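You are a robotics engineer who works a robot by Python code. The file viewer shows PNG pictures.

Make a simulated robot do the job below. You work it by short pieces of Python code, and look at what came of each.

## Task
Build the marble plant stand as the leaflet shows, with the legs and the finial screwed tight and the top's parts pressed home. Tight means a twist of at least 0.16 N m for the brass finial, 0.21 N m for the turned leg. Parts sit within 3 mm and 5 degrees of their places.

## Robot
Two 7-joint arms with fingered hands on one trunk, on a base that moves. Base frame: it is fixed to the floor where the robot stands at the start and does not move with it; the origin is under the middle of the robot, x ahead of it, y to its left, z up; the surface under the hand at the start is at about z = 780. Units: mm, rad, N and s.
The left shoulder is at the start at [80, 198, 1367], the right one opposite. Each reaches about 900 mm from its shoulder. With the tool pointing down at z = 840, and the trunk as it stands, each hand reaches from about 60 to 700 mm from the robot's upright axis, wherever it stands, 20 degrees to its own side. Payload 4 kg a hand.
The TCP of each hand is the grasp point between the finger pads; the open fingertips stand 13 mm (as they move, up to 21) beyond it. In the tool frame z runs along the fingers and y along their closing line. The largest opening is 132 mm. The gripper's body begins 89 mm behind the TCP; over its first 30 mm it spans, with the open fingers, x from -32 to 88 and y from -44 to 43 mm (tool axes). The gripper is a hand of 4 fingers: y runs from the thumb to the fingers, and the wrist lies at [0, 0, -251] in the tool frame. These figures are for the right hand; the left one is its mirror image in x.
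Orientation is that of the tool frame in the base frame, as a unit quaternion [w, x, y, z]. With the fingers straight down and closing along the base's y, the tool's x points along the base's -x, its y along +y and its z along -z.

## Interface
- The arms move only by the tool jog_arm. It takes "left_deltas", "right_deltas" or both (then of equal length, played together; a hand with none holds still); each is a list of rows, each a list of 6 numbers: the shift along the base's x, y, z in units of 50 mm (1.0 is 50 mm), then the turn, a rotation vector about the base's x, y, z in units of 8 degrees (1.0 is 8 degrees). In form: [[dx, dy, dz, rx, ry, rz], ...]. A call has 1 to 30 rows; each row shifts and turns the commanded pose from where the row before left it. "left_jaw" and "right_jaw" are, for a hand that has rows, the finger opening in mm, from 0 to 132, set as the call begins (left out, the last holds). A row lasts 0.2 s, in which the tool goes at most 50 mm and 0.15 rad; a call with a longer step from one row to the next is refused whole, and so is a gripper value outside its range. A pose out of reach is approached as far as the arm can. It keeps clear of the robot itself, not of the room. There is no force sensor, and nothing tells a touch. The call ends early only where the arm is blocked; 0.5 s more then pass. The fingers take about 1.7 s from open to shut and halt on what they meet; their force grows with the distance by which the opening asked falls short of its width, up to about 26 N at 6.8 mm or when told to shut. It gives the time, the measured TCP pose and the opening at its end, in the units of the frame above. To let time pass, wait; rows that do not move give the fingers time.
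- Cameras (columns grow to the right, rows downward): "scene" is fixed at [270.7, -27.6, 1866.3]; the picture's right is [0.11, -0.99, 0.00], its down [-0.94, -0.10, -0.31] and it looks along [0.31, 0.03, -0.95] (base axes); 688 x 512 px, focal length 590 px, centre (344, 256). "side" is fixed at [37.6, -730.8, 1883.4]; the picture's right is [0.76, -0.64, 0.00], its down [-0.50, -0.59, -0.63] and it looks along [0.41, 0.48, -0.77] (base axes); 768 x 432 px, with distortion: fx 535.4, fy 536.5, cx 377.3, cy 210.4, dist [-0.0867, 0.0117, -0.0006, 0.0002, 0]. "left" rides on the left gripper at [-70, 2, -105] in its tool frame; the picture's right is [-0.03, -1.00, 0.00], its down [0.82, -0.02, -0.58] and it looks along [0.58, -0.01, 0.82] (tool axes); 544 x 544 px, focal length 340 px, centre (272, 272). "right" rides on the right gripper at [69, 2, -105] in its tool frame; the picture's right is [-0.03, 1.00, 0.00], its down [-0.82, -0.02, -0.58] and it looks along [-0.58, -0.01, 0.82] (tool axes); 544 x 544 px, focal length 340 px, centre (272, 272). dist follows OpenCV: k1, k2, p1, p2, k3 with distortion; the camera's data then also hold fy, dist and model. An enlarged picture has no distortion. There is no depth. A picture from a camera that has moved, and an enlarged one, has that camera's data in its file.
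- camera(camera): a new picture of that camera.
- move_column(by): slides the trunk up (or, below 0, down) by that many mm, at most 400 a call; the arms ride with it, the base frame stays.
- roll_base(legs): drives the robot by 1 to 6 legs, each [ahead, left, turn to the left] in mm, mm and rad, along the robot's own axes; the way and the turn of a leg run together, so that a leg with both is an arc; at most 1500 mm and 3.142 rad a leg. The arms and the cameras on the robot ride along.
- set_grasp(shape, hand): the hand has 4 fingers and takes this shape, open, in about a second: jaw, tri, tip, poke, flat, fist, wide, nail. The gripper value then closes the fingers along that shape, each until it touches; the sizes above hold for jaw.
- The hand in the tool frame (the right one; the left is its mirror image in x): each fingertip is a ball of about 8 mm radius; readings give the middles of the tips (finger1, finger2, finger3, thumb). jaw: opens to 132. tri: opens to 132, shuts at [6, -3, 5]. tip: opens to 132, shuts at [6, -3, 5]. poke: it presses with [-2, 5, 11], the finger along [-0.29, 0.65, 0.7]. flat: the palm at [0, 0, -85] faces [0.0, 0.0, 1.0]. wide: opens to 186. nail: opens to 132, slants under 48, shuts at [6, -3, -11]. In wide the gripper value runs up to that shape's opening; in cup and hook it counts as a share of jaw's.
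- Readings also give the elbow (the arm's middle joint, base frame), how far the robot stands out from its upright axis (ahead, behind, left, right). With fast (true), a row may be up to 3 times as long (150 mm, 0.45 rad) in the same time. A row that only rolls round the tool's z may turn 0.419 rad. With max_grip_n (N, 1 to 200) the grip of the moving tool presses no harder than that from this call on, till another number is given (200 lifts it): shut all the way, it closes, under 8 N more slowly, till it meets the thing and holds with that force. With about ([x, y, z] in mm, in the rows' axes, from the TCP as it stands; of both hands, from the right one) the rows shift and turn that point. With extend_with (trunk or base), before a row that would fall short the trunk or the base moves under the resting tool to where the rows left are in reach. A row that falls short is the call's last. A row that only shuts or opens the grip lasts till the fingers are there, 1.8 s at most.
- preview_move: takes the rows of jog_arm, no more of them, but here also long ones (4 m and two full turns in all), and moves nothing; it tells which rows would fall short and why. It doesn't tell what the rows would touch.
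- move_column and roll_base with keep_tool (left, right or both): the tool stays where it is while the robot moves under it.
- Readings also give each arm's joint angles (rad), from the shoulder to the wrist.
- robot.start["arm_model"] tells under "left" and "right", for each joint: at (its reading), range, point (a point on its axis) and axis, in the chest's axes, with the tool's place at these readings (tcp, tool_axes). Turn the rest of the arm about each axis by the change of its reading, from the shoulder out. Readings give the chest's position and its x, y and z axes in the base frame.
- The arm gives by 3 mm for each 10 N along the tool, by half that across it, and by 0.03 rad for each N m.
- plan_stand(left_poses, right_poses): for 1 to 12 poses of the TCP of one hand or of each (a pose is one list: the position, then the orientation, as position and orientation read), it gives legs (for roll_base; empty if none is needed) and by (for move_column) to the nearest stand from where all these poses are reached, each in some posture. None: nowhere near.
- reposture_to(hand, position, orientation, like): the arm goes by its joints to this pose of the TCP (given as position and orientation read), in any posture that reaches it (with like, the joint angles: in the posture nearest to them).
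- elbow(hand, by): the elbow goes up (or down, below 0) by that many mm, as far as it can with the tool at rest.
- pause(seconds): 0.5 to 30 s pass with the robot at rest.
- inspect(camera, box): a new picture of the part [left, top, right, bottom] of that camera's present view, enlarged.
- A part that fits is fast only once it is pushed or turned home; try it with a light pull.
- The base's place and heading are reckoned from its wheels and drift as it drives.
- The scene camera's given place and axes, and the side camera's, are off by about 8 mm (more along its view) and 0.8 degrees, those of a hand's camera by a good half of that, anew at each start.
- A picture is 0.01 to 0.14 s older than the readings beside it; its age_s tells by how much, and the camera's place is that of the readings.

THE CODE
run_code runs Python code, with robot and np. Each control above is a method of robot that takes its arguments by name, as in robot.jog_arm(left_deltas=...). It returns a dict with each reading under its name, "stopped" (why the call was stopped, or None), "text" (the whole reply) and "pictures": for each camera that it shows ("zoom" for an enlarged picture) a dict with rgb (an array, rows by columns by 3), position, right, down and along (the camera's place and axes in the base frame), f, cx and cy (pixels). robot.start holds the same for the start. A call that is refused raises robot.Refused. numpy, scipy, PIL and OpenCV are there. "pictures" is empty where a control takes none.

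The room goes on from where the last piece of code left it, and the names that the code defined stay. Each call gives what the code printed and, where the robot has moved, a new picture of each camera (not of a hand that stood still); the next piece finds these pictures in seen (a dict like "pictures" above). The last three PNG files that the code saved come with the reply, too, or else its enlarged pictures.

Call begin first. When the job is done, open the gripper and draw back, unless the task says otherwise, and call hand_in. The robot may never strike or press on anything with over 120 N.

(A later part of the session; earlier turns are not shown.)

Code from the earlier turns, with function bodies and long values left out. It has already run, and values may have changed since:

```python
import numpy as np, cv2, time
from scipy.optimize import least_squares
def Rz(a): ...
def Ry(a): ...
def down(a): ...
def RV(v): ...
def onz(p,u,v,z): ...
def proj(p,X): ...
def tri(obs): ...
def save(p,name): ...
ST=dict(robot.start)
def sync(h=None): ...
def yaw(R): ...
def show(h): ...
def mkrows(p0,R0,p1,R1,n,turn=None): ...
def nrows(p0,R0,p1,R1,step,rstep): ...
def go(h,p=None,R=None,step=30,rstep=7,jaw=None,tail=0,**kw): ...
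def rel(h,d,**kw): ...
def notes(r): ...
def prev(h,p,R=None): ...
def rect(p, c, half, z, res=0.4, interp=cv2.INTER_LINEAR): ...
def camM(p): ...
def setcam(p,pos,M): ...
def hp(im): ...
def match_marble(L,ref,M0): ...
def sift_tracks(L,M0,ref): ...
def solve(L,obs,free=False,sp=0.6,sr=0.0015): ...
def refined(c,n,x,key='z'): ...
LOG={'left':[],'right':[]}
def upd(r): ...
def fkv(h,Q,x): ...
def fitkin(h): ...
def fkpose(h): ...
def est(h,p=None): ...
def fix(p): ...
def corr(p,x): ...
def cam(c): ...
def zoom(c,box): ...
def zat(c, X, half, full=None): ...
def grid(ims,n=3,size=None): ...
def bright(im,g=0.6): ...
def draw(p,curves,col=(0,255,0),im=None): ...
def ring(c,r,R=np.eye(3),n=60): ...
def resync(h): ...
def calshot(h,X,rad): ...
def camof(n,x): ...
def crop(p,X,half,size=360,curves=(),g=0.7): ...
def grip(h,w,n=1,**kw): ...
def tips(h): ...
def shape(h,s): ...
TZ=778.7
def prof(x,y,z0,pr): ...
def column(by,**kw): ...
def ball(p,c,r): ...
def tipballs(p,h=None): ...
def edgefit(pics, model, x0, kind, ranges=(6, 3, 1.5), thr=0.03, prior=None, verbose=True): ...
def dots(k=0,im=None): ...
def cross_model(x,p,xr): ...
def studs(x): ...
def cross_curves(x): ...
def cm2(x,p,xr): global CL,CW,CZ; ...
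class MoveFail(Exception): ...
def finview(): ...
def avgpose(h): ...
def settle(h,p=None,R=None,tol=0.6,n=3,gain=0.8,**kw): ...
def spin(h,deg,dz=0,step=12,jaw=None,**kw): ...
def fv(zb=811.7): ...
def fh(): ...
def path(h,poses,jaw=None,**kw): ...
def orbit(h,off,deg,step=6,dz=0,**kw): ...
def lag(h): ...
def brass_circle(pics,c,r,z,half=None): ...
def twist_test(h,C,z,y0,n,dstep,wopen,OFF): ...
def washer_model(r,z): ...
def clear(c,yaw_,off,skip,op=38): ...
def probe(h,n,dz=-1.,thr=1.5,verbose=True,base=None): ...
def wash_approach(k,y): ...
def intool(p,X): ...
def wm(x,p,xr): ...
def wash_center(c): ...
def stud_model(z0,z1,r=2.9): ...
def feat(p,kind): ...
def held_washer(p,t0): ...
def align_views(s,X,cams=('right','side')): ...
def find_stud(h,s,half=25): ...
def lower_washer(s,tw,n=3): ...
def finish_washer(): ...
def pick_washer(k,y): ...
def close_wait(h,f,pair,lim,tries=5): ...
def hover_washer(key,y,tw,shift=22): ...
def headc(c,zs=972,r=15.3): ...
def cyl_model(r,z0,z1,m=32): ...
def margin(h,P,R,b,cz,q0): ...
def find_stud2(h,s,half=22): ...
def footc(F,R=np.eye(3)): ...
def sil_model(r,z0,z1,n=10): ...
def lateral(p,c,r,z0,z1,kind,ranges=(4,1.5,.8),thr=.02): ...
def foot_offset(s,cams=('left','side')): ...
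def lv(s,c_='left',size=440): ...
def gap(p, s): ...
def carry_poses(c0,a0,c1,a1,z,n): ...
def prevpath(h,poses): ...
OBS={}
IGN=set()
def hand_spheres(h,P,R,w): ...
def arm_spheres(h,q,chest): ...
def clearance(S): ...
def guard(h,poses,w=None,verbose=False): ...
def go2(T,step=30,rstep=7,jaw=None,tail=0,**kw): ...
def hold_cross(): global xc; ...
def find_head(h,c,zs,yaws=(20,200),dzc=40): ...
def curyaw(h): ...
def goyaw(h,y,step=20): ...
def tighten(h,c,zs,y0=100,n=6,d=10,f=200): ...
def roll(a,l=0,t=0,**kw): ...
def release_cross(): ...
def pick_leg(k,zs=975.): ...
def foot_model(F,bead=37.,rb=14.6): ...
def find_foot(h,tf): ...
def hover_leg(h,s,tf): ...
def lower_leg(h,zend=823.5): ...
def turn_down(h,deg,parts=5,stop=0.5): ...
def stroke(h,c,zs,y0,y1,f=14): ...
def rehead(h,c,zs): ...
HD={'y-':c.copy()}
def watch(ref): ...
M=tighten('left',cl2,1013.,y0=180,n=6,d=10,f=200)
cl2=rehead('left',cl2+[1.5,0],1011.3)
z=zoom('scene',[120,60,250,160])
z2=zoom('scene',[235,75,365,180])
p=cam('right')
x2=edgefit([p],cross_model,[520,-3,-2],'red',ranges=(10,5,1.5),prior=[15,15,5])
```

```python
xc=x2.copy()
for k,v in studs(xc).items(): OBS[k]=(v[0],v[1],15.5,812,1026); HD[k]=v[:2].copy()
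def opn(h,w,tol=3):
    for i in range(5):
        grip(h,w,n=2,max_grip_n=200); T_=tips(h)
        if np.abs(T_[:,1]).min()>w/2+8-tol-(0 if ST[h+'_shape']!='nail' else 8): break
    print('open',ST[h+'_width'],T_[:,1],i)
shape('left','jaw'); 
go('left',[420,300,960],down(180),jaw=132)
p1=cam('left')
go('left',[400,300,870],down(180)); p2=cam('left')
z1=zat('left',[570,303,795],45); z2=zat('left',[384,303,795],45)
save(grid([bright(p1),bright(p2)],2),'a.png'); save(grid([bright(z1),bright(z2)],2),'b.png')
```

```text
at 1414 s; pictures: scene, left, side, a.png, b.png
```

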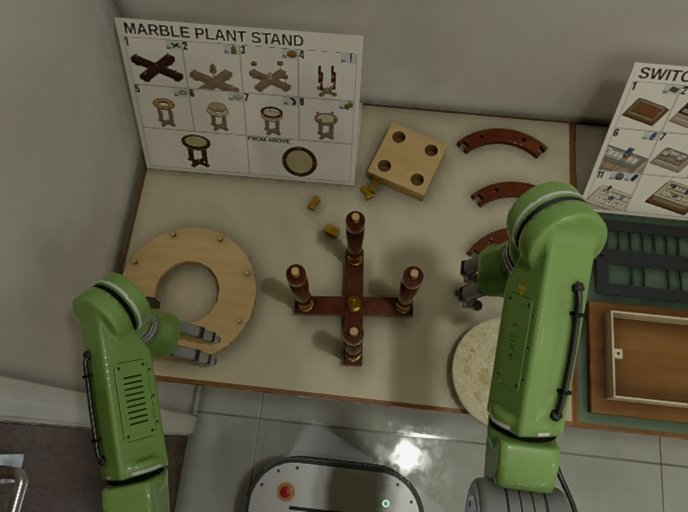

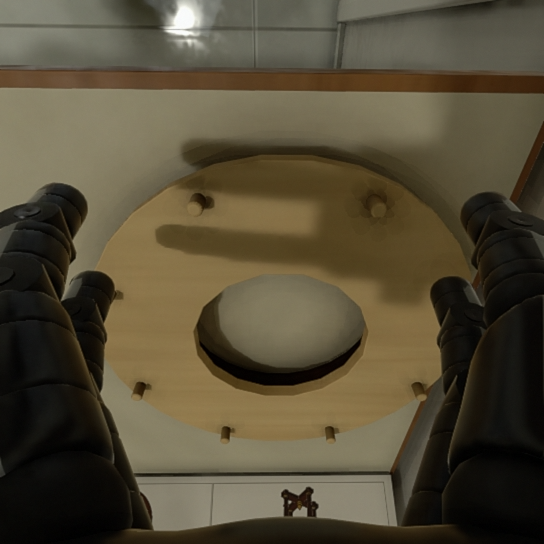

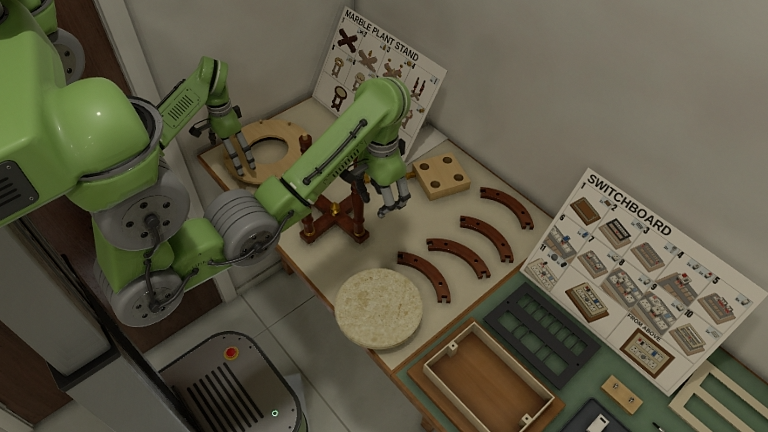

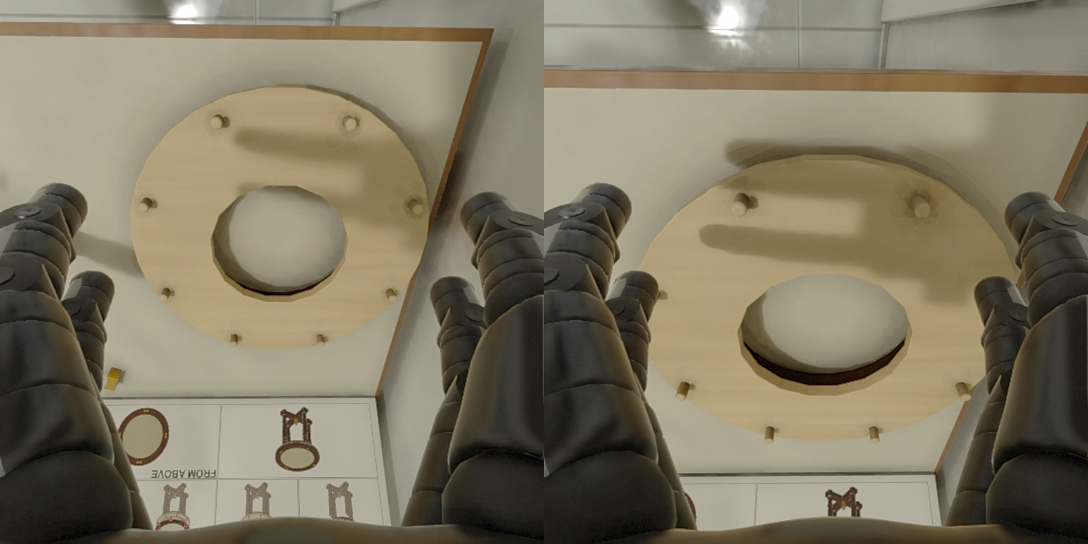

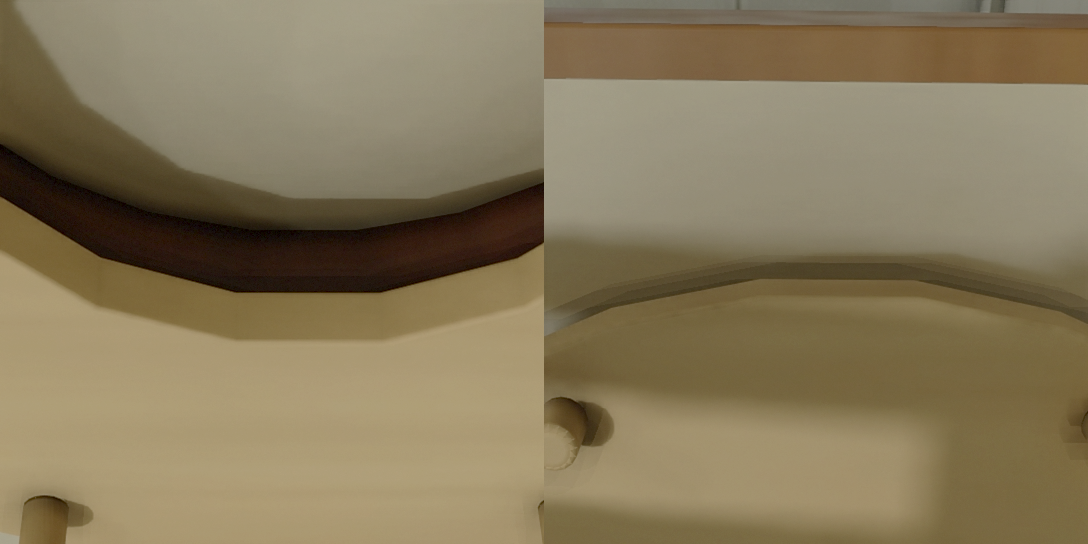

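```python
V=[]
def snap(h,X,half): return zat(h,X,half)
V.append(zat('left',[512,303,803],150)); A1=z1
go('left',[470,300,1000],down(180)); settle('left',n=1); V.append(zat('left',[512,303,803],150)); A2=zat('left',[570,303,795],45)
go('left',[510,260,960],down(270)); settle('left',n=1); V.append(zat('left',[512,303,803],150))
go('left',[510,300,1000],down(180)); goyaw('left',20); go('left',[540,300,960],None); settle('left',n=1); V.append(zat('left',[512,303,803],150))
save(grid([bright(v) for v in V],2),'a.png'); save(grid([bright(A1),bright(A2)],2),'b.png')
```

```text
at 1428 s; pictures: scene, left, side, a.png, b.png
```

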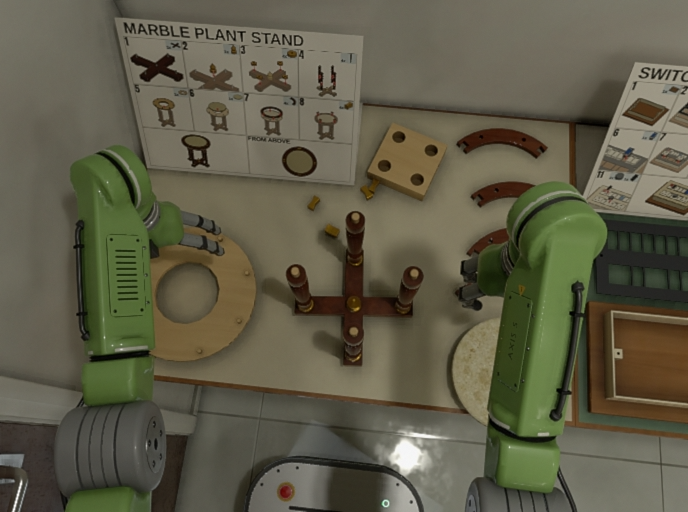

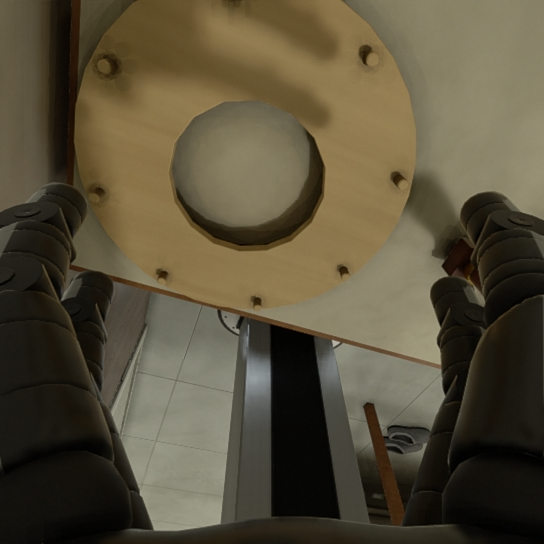

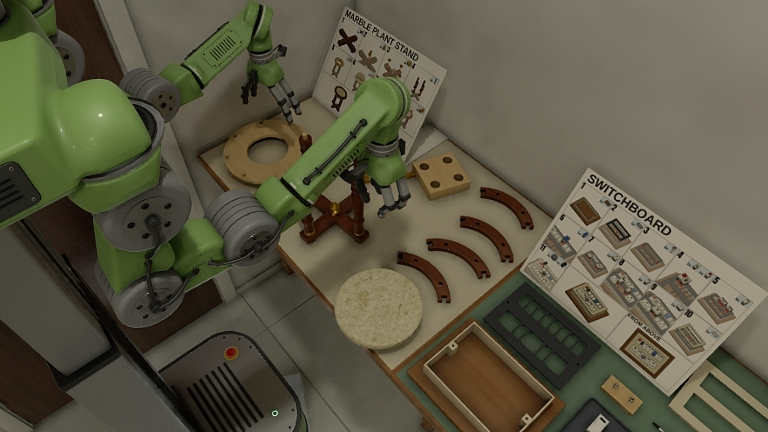

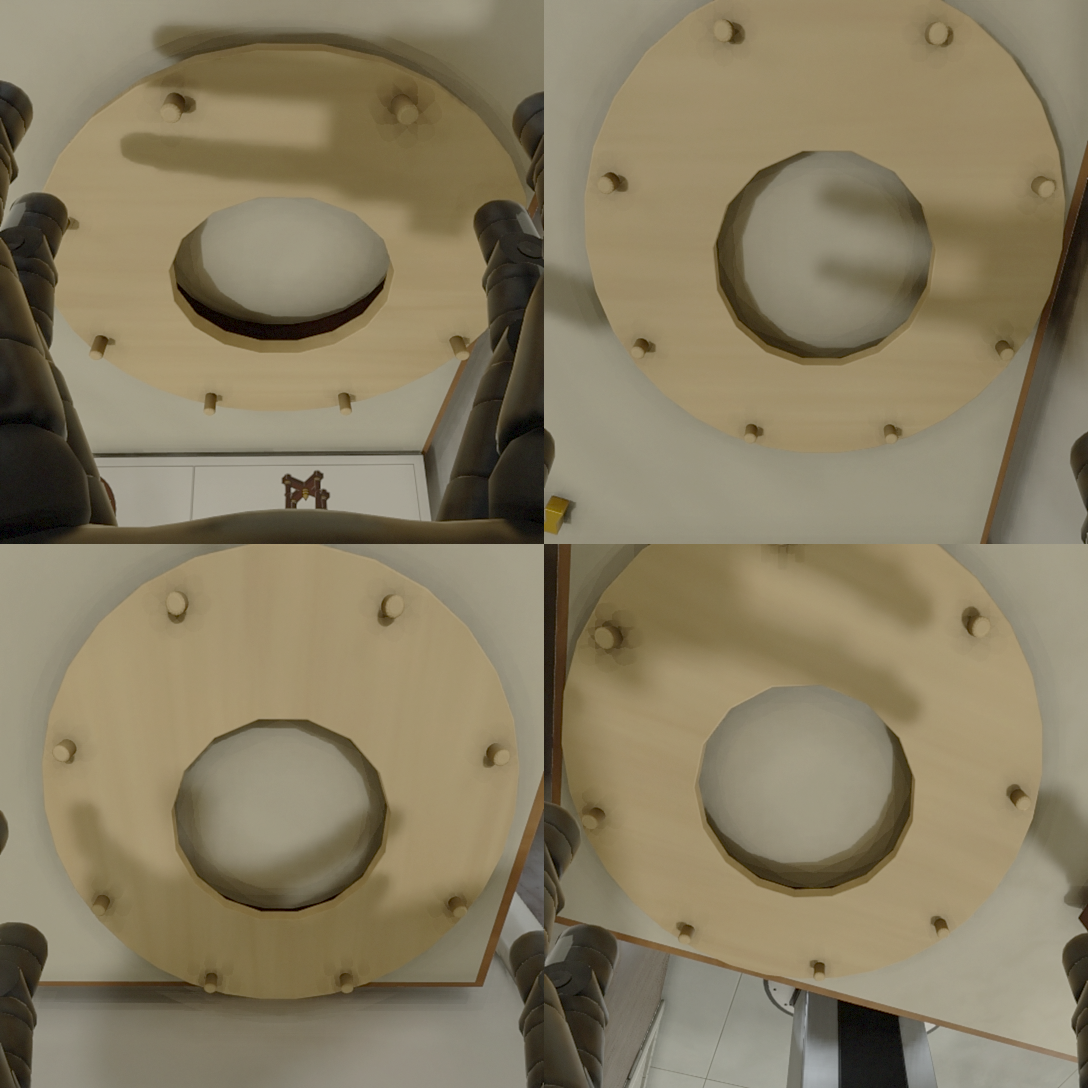

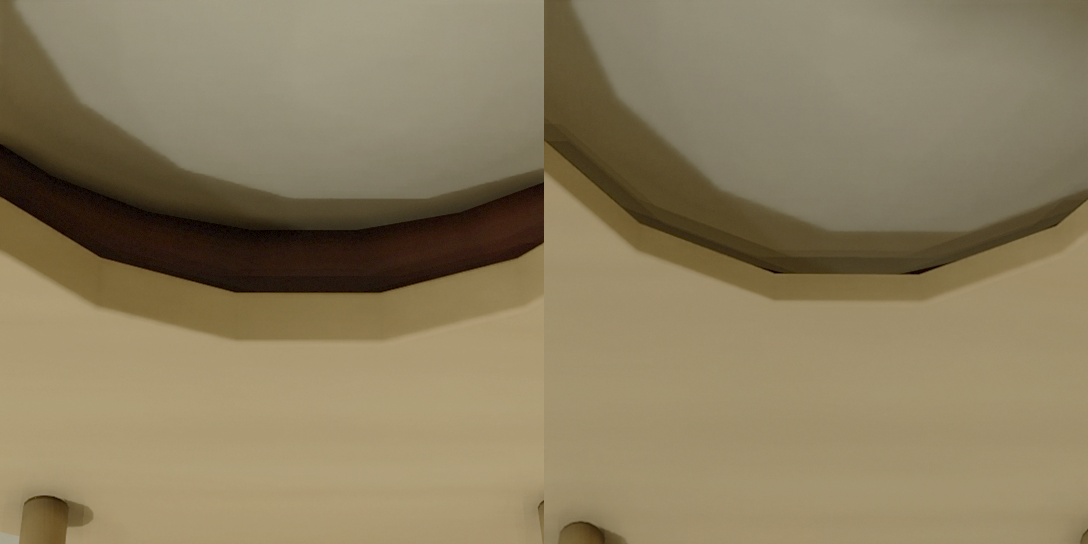

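```python
for nm,a,b_ in(('top',(236,340),(775-544,299)),('top2',(387,339),(923-544,300)),('bot',(237,291),(778-544,273)),('bot2',(383,292),(919-544,274))):
    print(nm,tri([(A1,*a),(A2,*b_)]))
print('apron foot',onz(A1,305,230,TZ))
# peg tops (pixel picks)
PK=[(0,172,110),(0,407,112),(0,96,355),(0,209,411),(0,346,410),(0,463,353),
    (1,723-544,30),(1,939-544,33),(1,606-544,183),(1,1047-544,186),(1,637-544,349),(1,1007-544,351),(1,750-544,437),(1,892-544,437),
    (2,176,601-544),(2,394,604-544),(2,62,751-544),(2,502,754-544),(2,98,908-544),(2,461,910-544),(2,210,988-544),(2,347,987-544),
    (3,604-544,636-544),(3,981-544,626-544),(3,589-544,821-544),(3,1024-544,802-544),(3,684-544,937-544),(3,943-544,930-544),(3,819-544,974-544)]
def pegs(x,r=115.5,dz=0): 
    a=np.radians(x[2]+22.5+45*np.arange(8)); return np.c_[x[0]+r*np.cos(a),x[1]+r*np.sin(a),np.full(8,dz)]
def f(x):
    r=[]
    for k,u,v in PK:
        U=proj(V[k],pegs(x,x[3],x[4])); d=U-[u,v]; r.append(d[np.argmin((d**2).sum(1))])
    return np.concatenate(r)
s_=least_squares(f,[512,303,0,115.5,815],loss='soft_l1'); print(s_.x,s_.fun.reshape(-1,2).std(0)); xr0=s_.x
def polyring(x,ap,n,m=2):
    X=[];N=[];T=[]
    for k in range(n):
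        a=np.radians(x[2]+360/n*k); nn=np.array([np.cos(a),np.sin(a),0]); t=np.array([-nn[1],nn[0],0])
        for u in np.linspace(-.5,.5,m): X.append(np.r_[x[:2],0]+ap*nn+u*ap*np.tan(np.pi/n)*t); N.append(nn); T.append(t)
    return np.array(X),np.array(N),np.array(T)
def rmodel(x,p,xr):
    # x: cx,cy,yaw,ztop,Rout,Rin,thick
    o=[]
    for ap,apr,n,sg in((x[4],xr[4],32,1),(x[5],xr[5],16,-1)):
        X,N,T=polyring(x,ap,n); Xr,Nr,_=polyring(xr,apr,n); N=N*sg; vis=((p['position']-Xr)*Nr*sg).sum(1)>0
        X[:,2]=np.where(vis,x[3]-x[6],x[3]); o.append((X,N,T))
    return [np.vstack(a) for a in zip(*o)]
xr1=edgefit(V,rmodel,[*xr0[:3],803,128,56,9],'rb',ranges=(4,2,1),thr=.02,prior=[9,9,1,9,9,9,4])
save(grid([dots(k) for k in range(4)],2),'a.png')
```

```text
top (array([567.04, 296.89, 809.75]), [0.26, 0.26])
top2 (array([566.89, 320.56, 809.44]), [0.45, 0.45])
bot (array([567.55, 297.13, 800.27]), [0.08, 0.08])
bot2 (array([567.08, 320.42, 800.56]), [0.5, 0.5])
apron foot [579.37 309.15 778.7 ]
[507.11 307.47   0.76 113.55 821.58] [1.46 1.7 ]
fit [507.12 308.15   0.85 810.87 124.89  56.67  16.11] n [63, 72, 75, 68] of 96 med 0.35 inl 0.64
at 1428 s; pictures: a.png
```

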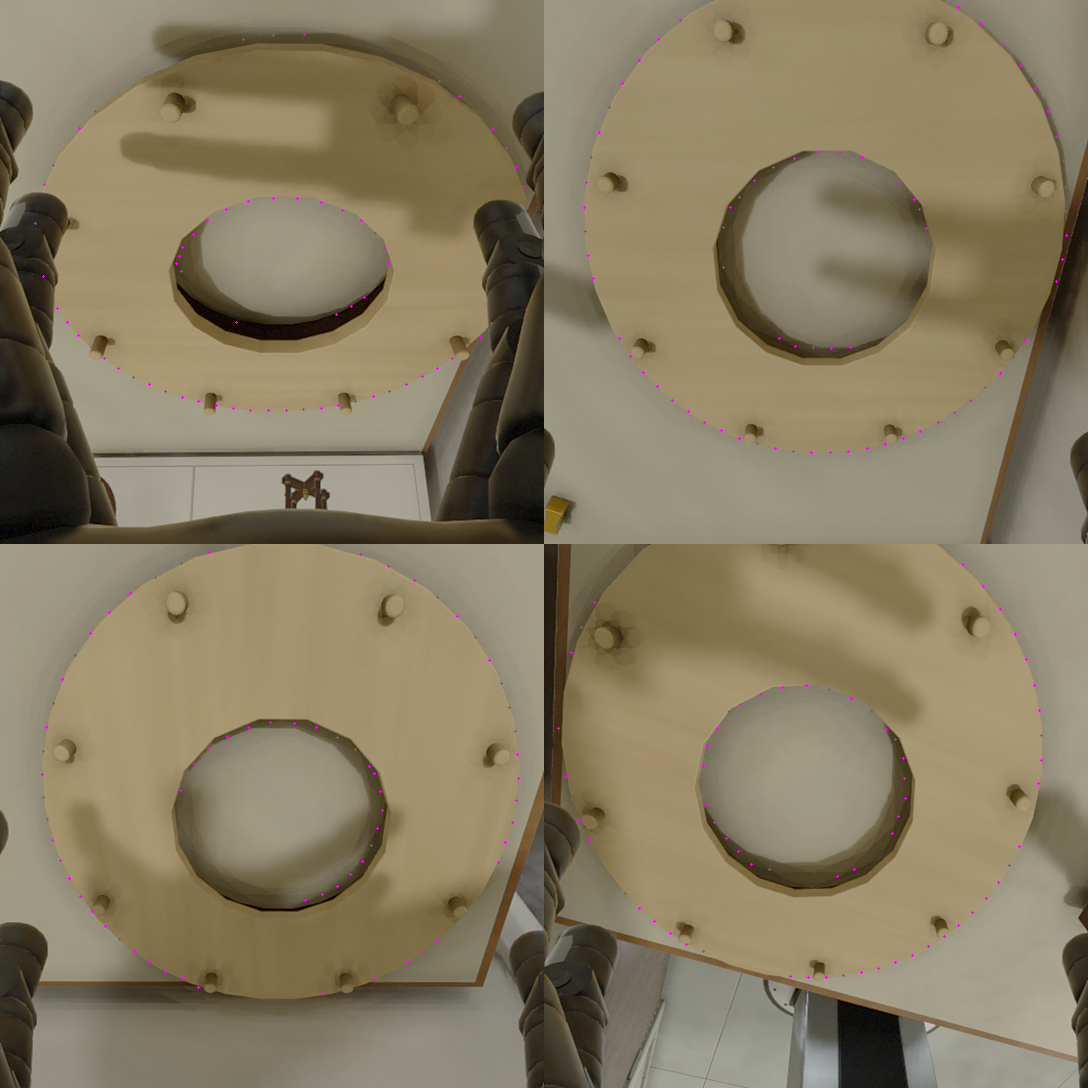

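```python
RG=dict(Ro=125.,Ri=59.8,th=9.5,rp=113.5,hp=11.6,H=31.3)
xr=np.array([507.1,308.,0.8])
go('left',[480,300,960],None,jaw=95); goyaw('left',270.8)
Rg=Rz(xr[2])@Ry(5)@down(270); pg=np.r_[xr[:2],806.5]+Rz(xr[2])@[-90.3,0,0]
settle('left',pg+[0,0,60],Rg); show('left')
print(prev('left',pg,Rg))
p=cam('left'); 
def ring_curves(c,R=np.eye(3)):
    o=[ring(c,RG['Ro'],R),ring(c,RG['Ri']+.6,R)]
    for k in range(8): o.append(ring(np.array(c)+R@Rz(22.5+45*k)@[RG['rp'],0,RG['hp']],4,R,n=16))
    return o
P,R=est('left'); T_=tips('left')
save(draw(p,ring_curves([*xr[:2],810],Rz(xr[2]))+[ball(p,pg+Rg@t,8) for t in T_],im=bright(p)),'a.png')
```

```text
left pos [415.7 307.  865.6] yaw -88.8 zax [-0.08, -0.005, -0.997] err [-1.11  0.26 -0.9 ] rot err(deg) [-0.19 -0.38  0.42] w 93.7 q [0.293, -0.182, 0.552, 1.449, 2.187, 2.431, 1.913]
/2 every row is in reach
at 1436 s; pictures: scene, left, side, a.png
```

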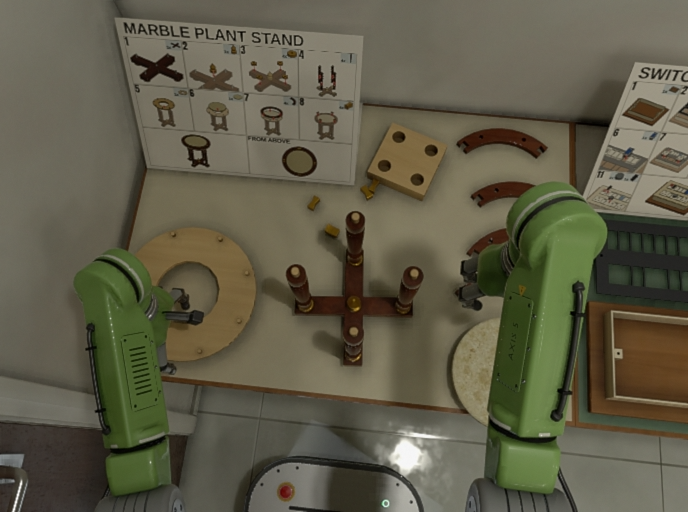

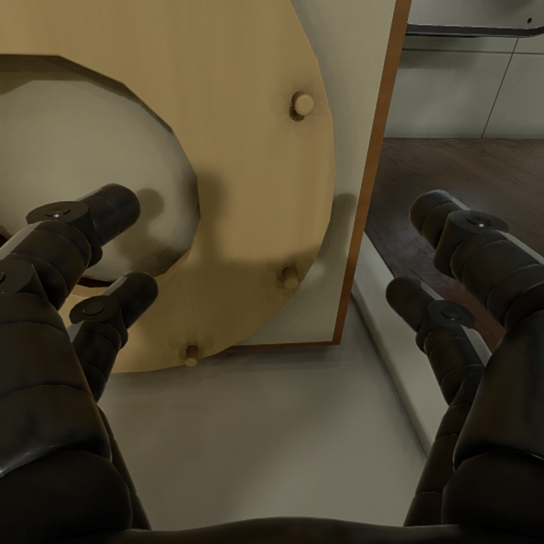

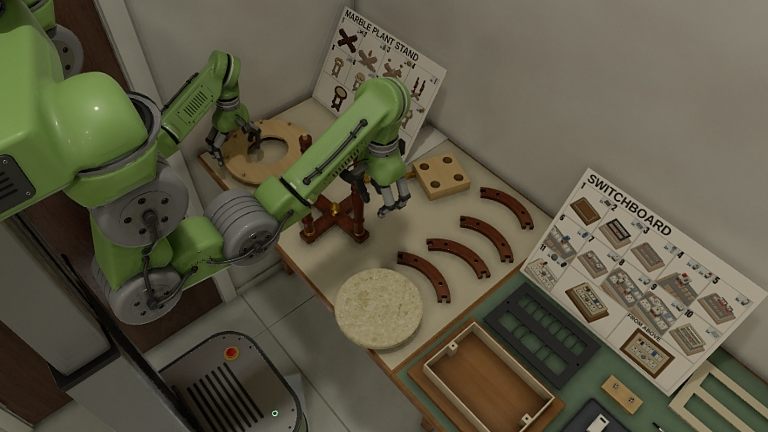

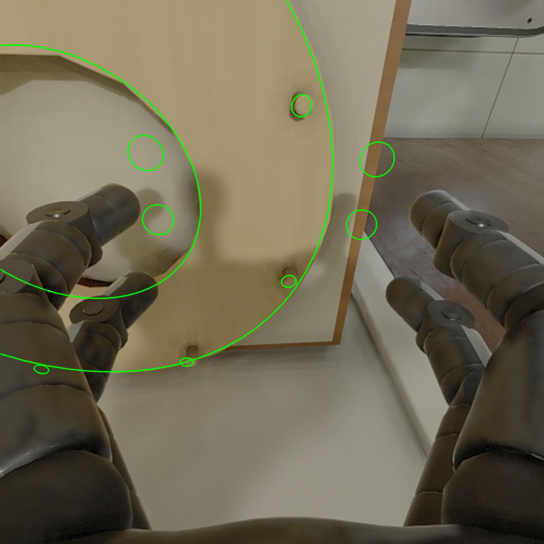

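```python
ims=[]
for v in V[1:]+[p]:
    im,X,Y=rect(v,xr[:2],80,810,res=0.32); im=bright(im); cv2.circle(im,(250,250),int(59.8/.32),(0,255,0),1); ims.append(im)
save(grid(ims,2),'a.png')
```

```text
at 1436 s; pictures: a.png
```

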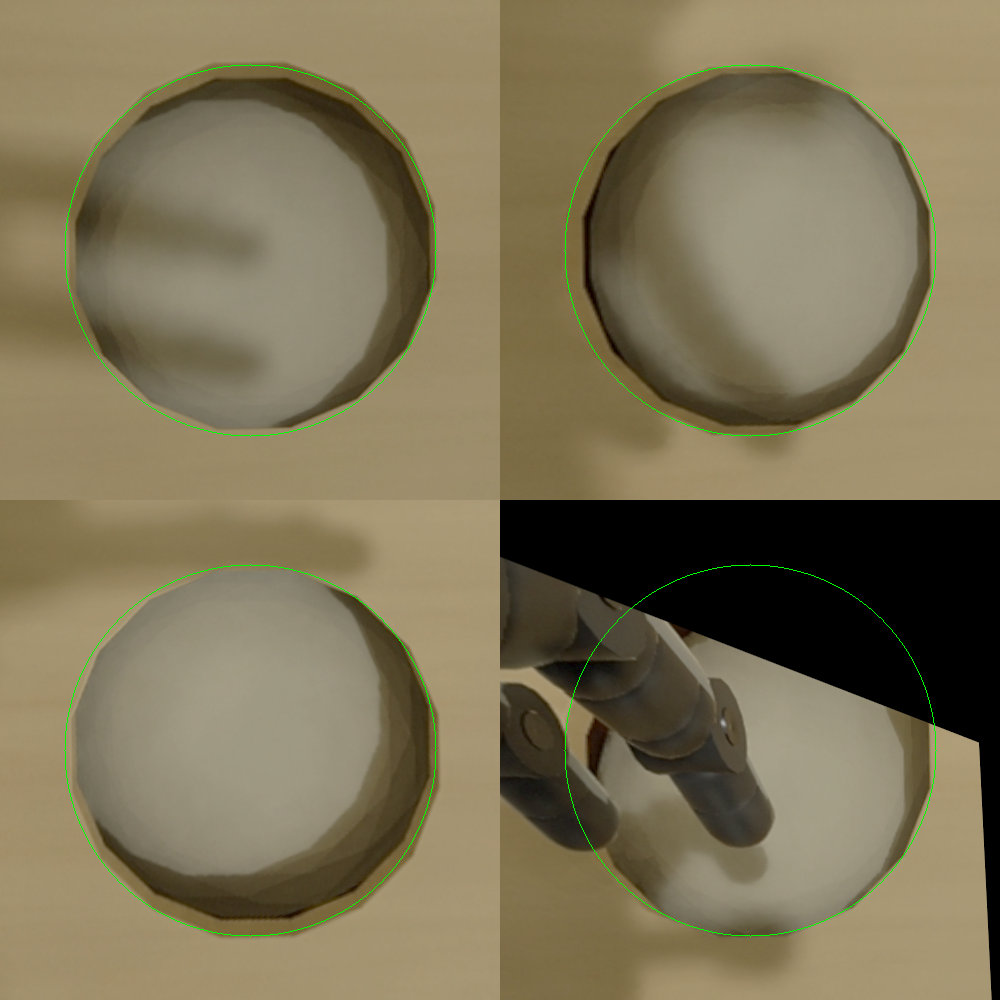

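```python
RG['Ri']=59.2
settle('left',pg+[0,0,20],Rg,step=12); settle('left',pg,Rg,step=8); print(lag('left'))
grip('left',0,n=5,max_grip_n=200); print(ST['left_width'],tips('left').tolist(),lag('left'))
p0=cam('left')
rel('left',[0,0,14],step=3); print(ST['left_width'],tips('left').tolist(),lag('left'))
p1=cam('left'); s1=zat('side',[507,308,810],150)
upd(robot.pause(seconds=5)); print(ST['left_width'],tips('left').tolist()); p2=cam('left')
save(grid([bright(p0),bright(p1),bright(p2)],3),'a.png'); save(bright(s1),'b.png')
```

```text
[-0.37  0.14  0.19 -0.17  0.07 -0.17]
54.4 [[-17.8, 32.3, 4.0], [17.2, 32.1, 4.4], [17.8, -35.8, 4.2], [-18.8, -34.9, 4.2]] [ 0.32  0.57 -0.09 -0.22  0.63 -0.13]
54.4 [[-17.8, 32.3, 4.0], [17.2, 32.1, 4.4], [17.8, -35.8, 4.2], [-18.8, -34.9, 4.2]] [ 0.95 -0.73  0.82  0.01  0.14 -0.19]
54.5 [[-17.8, 32.3, 4.0], [17.2, 32.1, 4.4], [18.8, -34.9, 3.7], [-18.8, -34.9, 4.2]]
at 1450 s; pictures: scene, left, side, a.png, b.png
```

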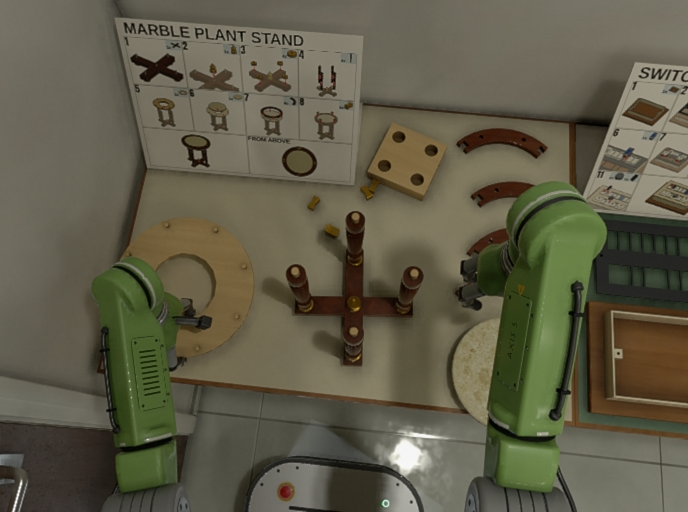

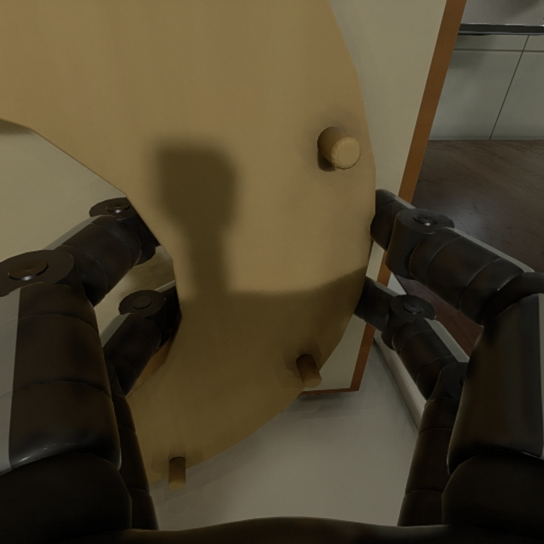

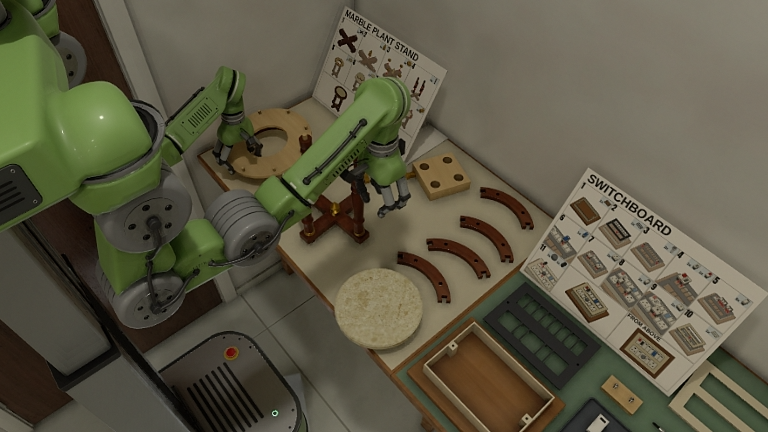

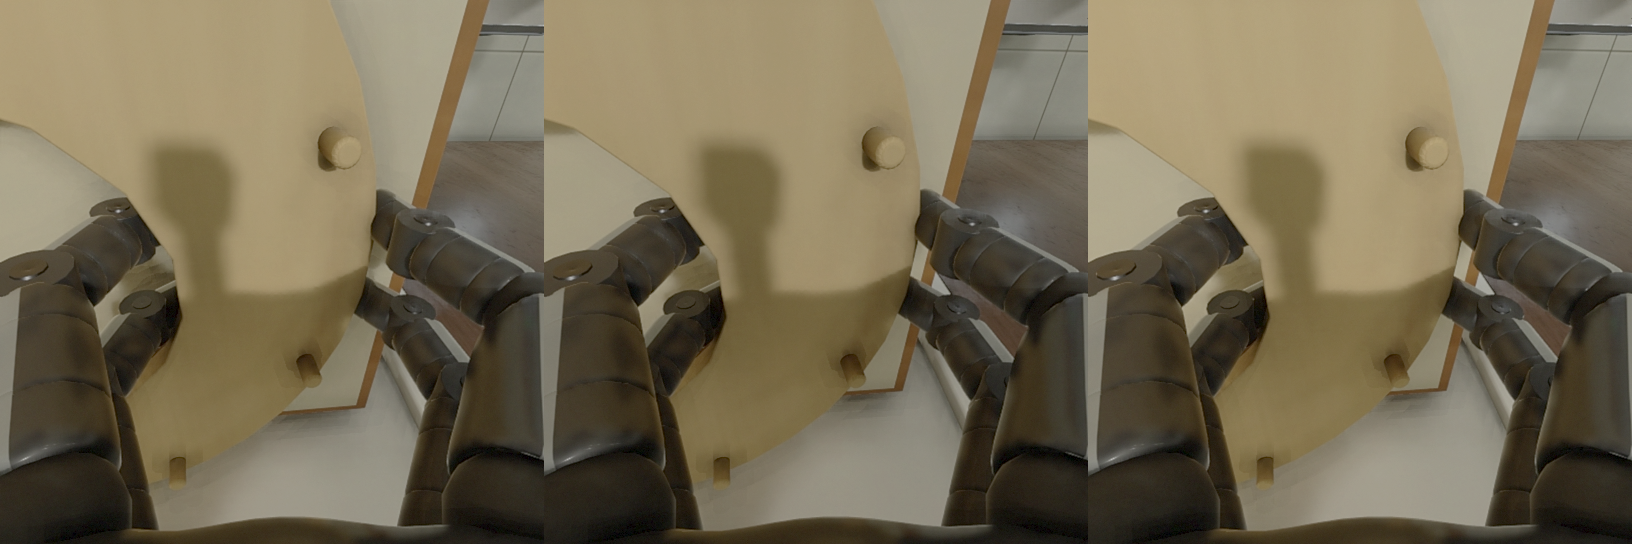

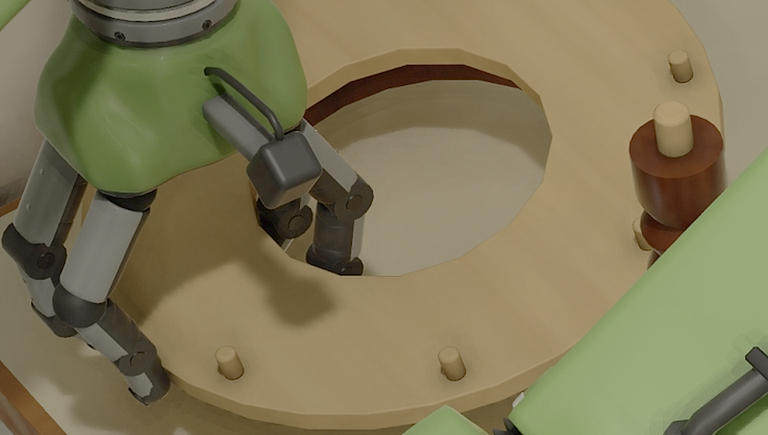

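```python
PEG=np.array([Rz(22.5+45*k)@[RG['rp'],0,RG['hp']] for k in range(8)])
def rp6(x): return np.array(x[:3]),RV(np.radians([x[3],x[4],0]))@Rz(x[5])
def fitpegs(obs,x0,prior=(30,30,30,20,20,10)):
    def f(x):
        c,R=rp6(x); r=[]
        for p_,u,v,k in obs:
            X=c+R@PEG[k]; r.append((proj(p_,X)[0]-[u,v])*((X-p_['position'])@p_['along'])/p_['f'])
        return np.r_[np.concatenate(r),(x-np.array(x0))/np.array(prior)*.3]
    s=least_squares(f,np.array(x0,float),loss='soft_l1'); print(s.x,s.fun[:-6]); return s.x
x6=fitpegs([(p2,345,152,4),(p2,312,380,3),(p2,177,483,2)],[507,308,830,0,-6,0.8])
c6,R6=rp6(x6)
sc=zat('scene',c6,170)
save(grid([draw(p2,ring_curves(c6,R6),im=bright(p2)),draw(sc,ring_curves(c6,R6),im=bright(sc))],2),'a.png'); save(draw(s1,ring_curves(c6,R6),im=bright(s1)),'b.png')
```

```text
[512.41 307.48 858.86  -7.21 -11.07   4.06] [-0.04  0.02  0.08 -0.02 -0.05 -0.  ]
at 1450 s; pictures: a.png, b.png
```

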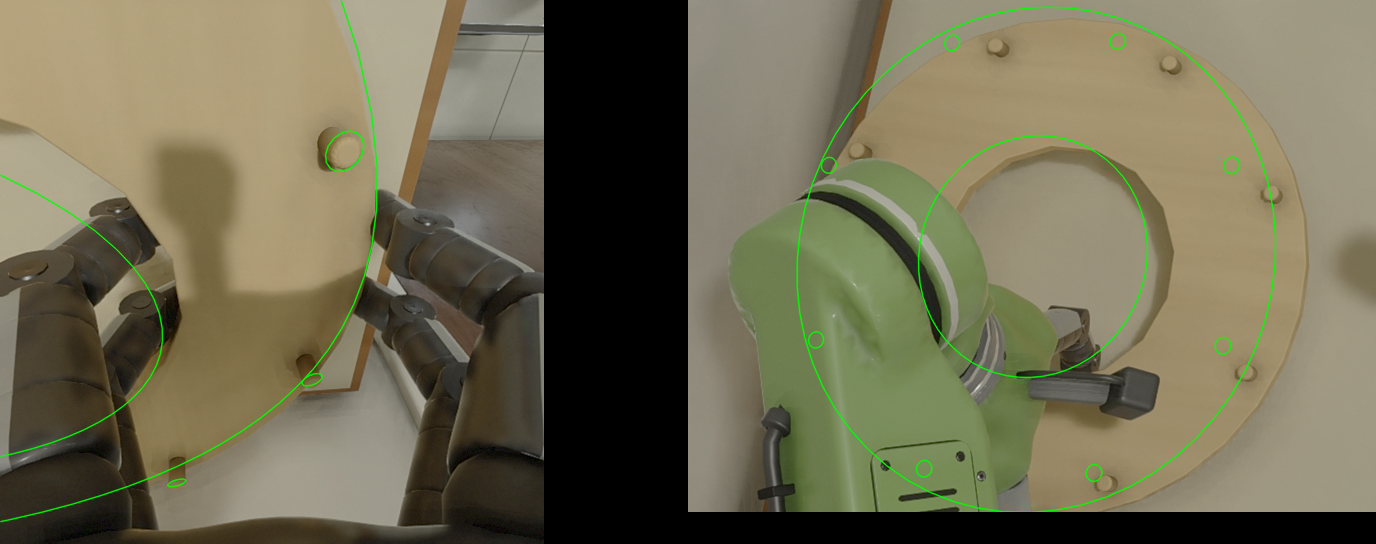

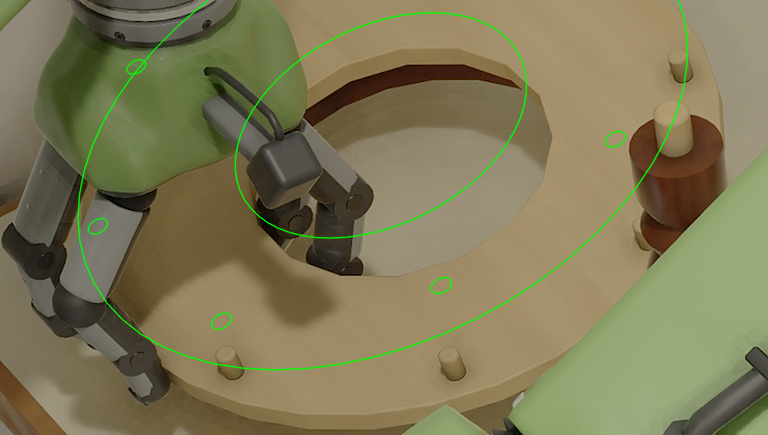

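```python
go('right',[520,-150,1068],None,jaw=132); goyaw('right',90); go('right',[540,60,1068],None); settle('right',n=1)
r1=zat('right',[507,308,830],150); p2=cam('left')
save(bright(r1),'a.png')
```

```text
at 1456 s; pictures: scene, right, side, a.png
```

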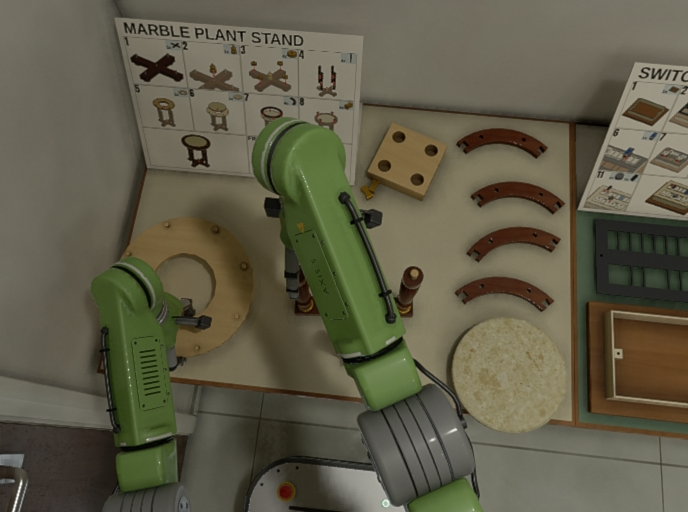

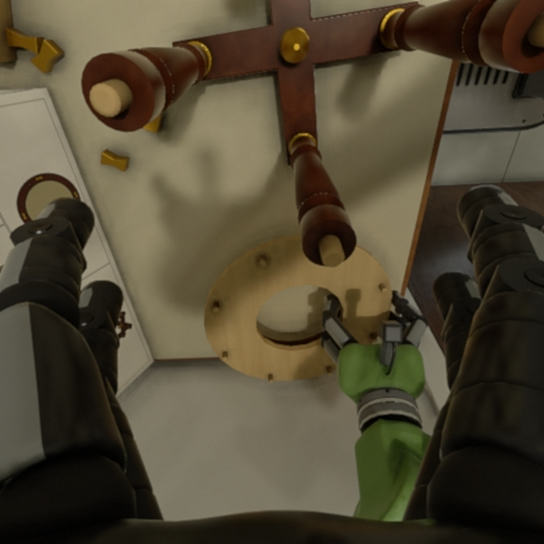

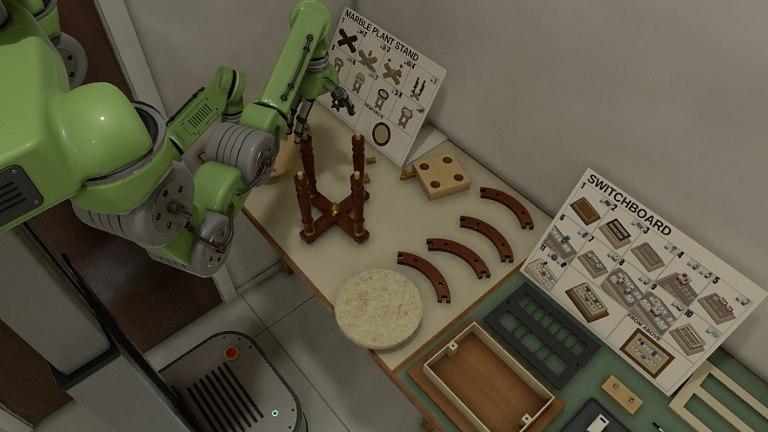

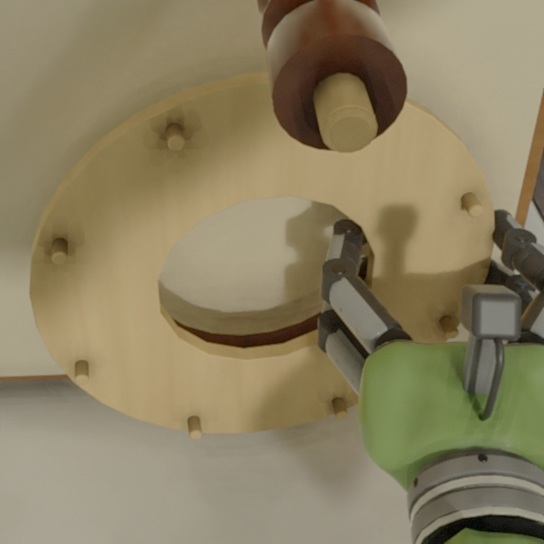

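```python
ob=[(r1,176,143,6),(r1,59,257,7),(r1,82,376,0),(r1,195,434,1),(r1,341,415,2),(r1,451,333,3),(r1,476,210,4)]
x6a=fitpegs(ob,[507,308,830,0,-6,0.8])
x6=fitpegs(ob+[(p2,345,152,4),(p2,312,380,3),(p2,177,483,2)],[507,308,830,0,-6,0.8])
c6,R6=rp6(x6)
save(grid([draw(p2,ring_curves(c6,R6),im=bright(p2)),draw(r1,ring_curves(c6,R6),im=bright(r1))],2),'a.png')
P,R=p2['P'],p2['R']; tc=R.T@(c6-P); tR=R.T@R6; print(tc,tR)
```

```text
[510.9  305.   841.57   0.33  -6.21   0.7 ] [ 0.21 -1.06 -0.05  0.34 -0.57  0.32  1.21 -0.47 -0.61  0.18  0.74 -0.44 -0.59  1.09]
[510.5  306.99 839.65   0.24  -5.95   0.91] [ 0.29 -0.33  0.7   0.59  0.42 -0.03  1.98 -1.07 -0.27 -0.24  0.67 -0.46 -0.99  1.5  -0.51 -0.43 -0.28  0.02 -2.6   1.13]
[ -0.65  90.35 -27.38] [[ 0.    1.   -0.  ]
 [ 0.98 -0.   -0.19]
 [-0.19 -0.   -0.98]]
at 1456 s; pictures: a.png
```

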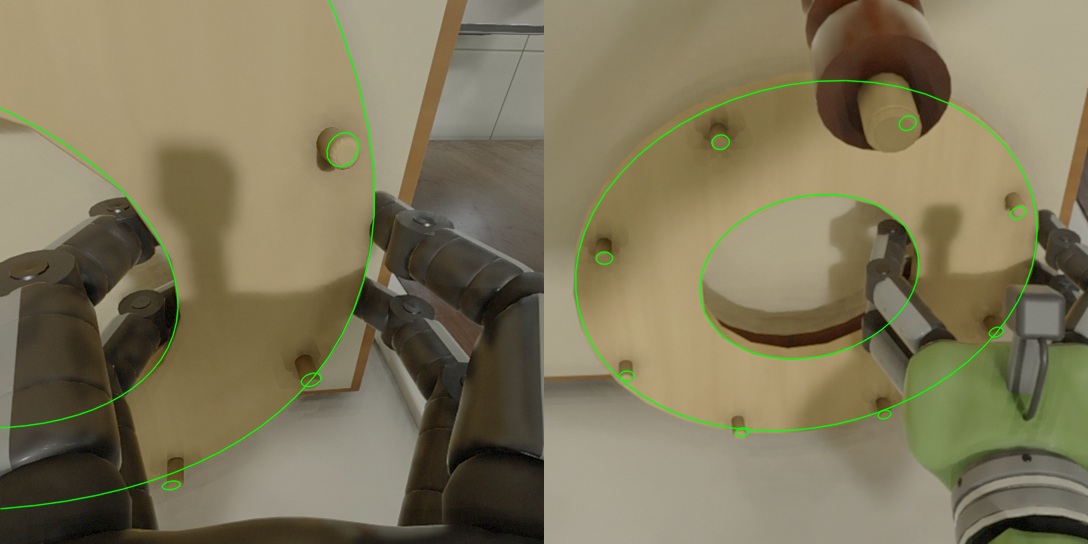

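```python
def pegs2(x):
    a=np.radians(x[2]+np.array([x[5],90-x[5],90+x[5],180-x[5],180+x[5],270-x[5],270+x[5],360-x[5]])); return np.c_[x[0]+x[3]*np.cos(a),x[1]+x[3]*np.sin(a),np.full(8,x[4])]
def f(x):
    r=[]
    for k,u,v in PK:
        U=proj(V[k],pegs2(x)+np.r_[0,0,0] if k==0 else pegs2(x)+np.r_[x[4+2*k:6+2*k],0]); d=U-[u,v]; r.append(d[np.argmin((d**2).sum(1))])
    return np.r_[np.concatenate(r),x[6:]*.7]
s_=least_squares(f,[507,308,0,113.5,821,22.5,0,0,0,0,0,0],loss='soft_l1'); print(s_.x,s_.fun[:-6].reshape(-1,2).std(0))
```

```text
[507.07 307.84   0.8  113.76 821.26  22.99   0.26  -0.35  -0.1   -0.27  -0.    -0.9 ] [0.65 0.98]
at 1456 s; pictures: none, as the robot has not moved
```

```python
RG['rp']=113.7; RG['hp']=11.3; BETA=23.
PEG=np.array([Rz(a)@[RG['rp'],0,RG['hp']] for a in(BETA,90-BETA,90+BETA,180-BETA,180+BETA,270-BETA,270+BETA,360-BETA)])
def ring_curves(c,R=np.eye(3)):
    return [ring(c,RG['Ro'],R),ring(c,RG['Ri']+.6,R)]+[ring(np.array(c)+R@q,4,R,n=16) for q in PEG]
x6=fitpegs(ob+[(p2,345,152,4),(p2,312,380,3),(p2,177,483,2)],[507,308,830,0,-6,0.8]); c6,R6=rp6(x6)
tc=R.T@(c6-P); tR=R.T@R6; print(tc)
def hold_pose(c,Rr,tc_=None,tR_=None):
    Rt=Rr@(tR if tR_ is None else tR_).T; return np.array(c,float)-Rt@(tc if tc_ is None else tc_),Rt
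go('right',[500,-200,1068],None); goyaw('right',60)
go('left',*hold_pose([507,295,880],Rz(.8)),step=10,rstep=2); print(ST['left_width'],tips('left').tolist())
PS=[hold_pose([507,295-25*t,880+60*t],Rz(.8-85*t)) for t in np.linspace(0,1,15)[1:]]+[hold_pose([507,270,940+140*t],Rz(-84.2)) for t in np.linspace(0,1,5)[1:]]+[hold_pose([507+12*t,270-272*t,1080],Rz(-84.2)) for t in np.linspace(0,1,8)[1:]]
print(prevpath('left',PS))
```

```text
[510.25 306.96 839.96   0.12  -6.31   0.6 ] [ 0.2  -0.05  1.19 -0.12  0.73  0.71  0.72 -1.1   0.32 -0.67  0.07  0.11 -0.81  0.8  -0.34 -1.04 -0.77  0.44 -1.84  0.51]
[ -0.67  90.07 -27.67]
54.1 [[-17.8, 32.3, 4.0], [17.8, 33.5, 3.4], [18.8, -34.9, 3.7], [-18.0, -34.7, 4.5]]
every row is in reach
at 1461 s; pictures: scene, right, left, side
```

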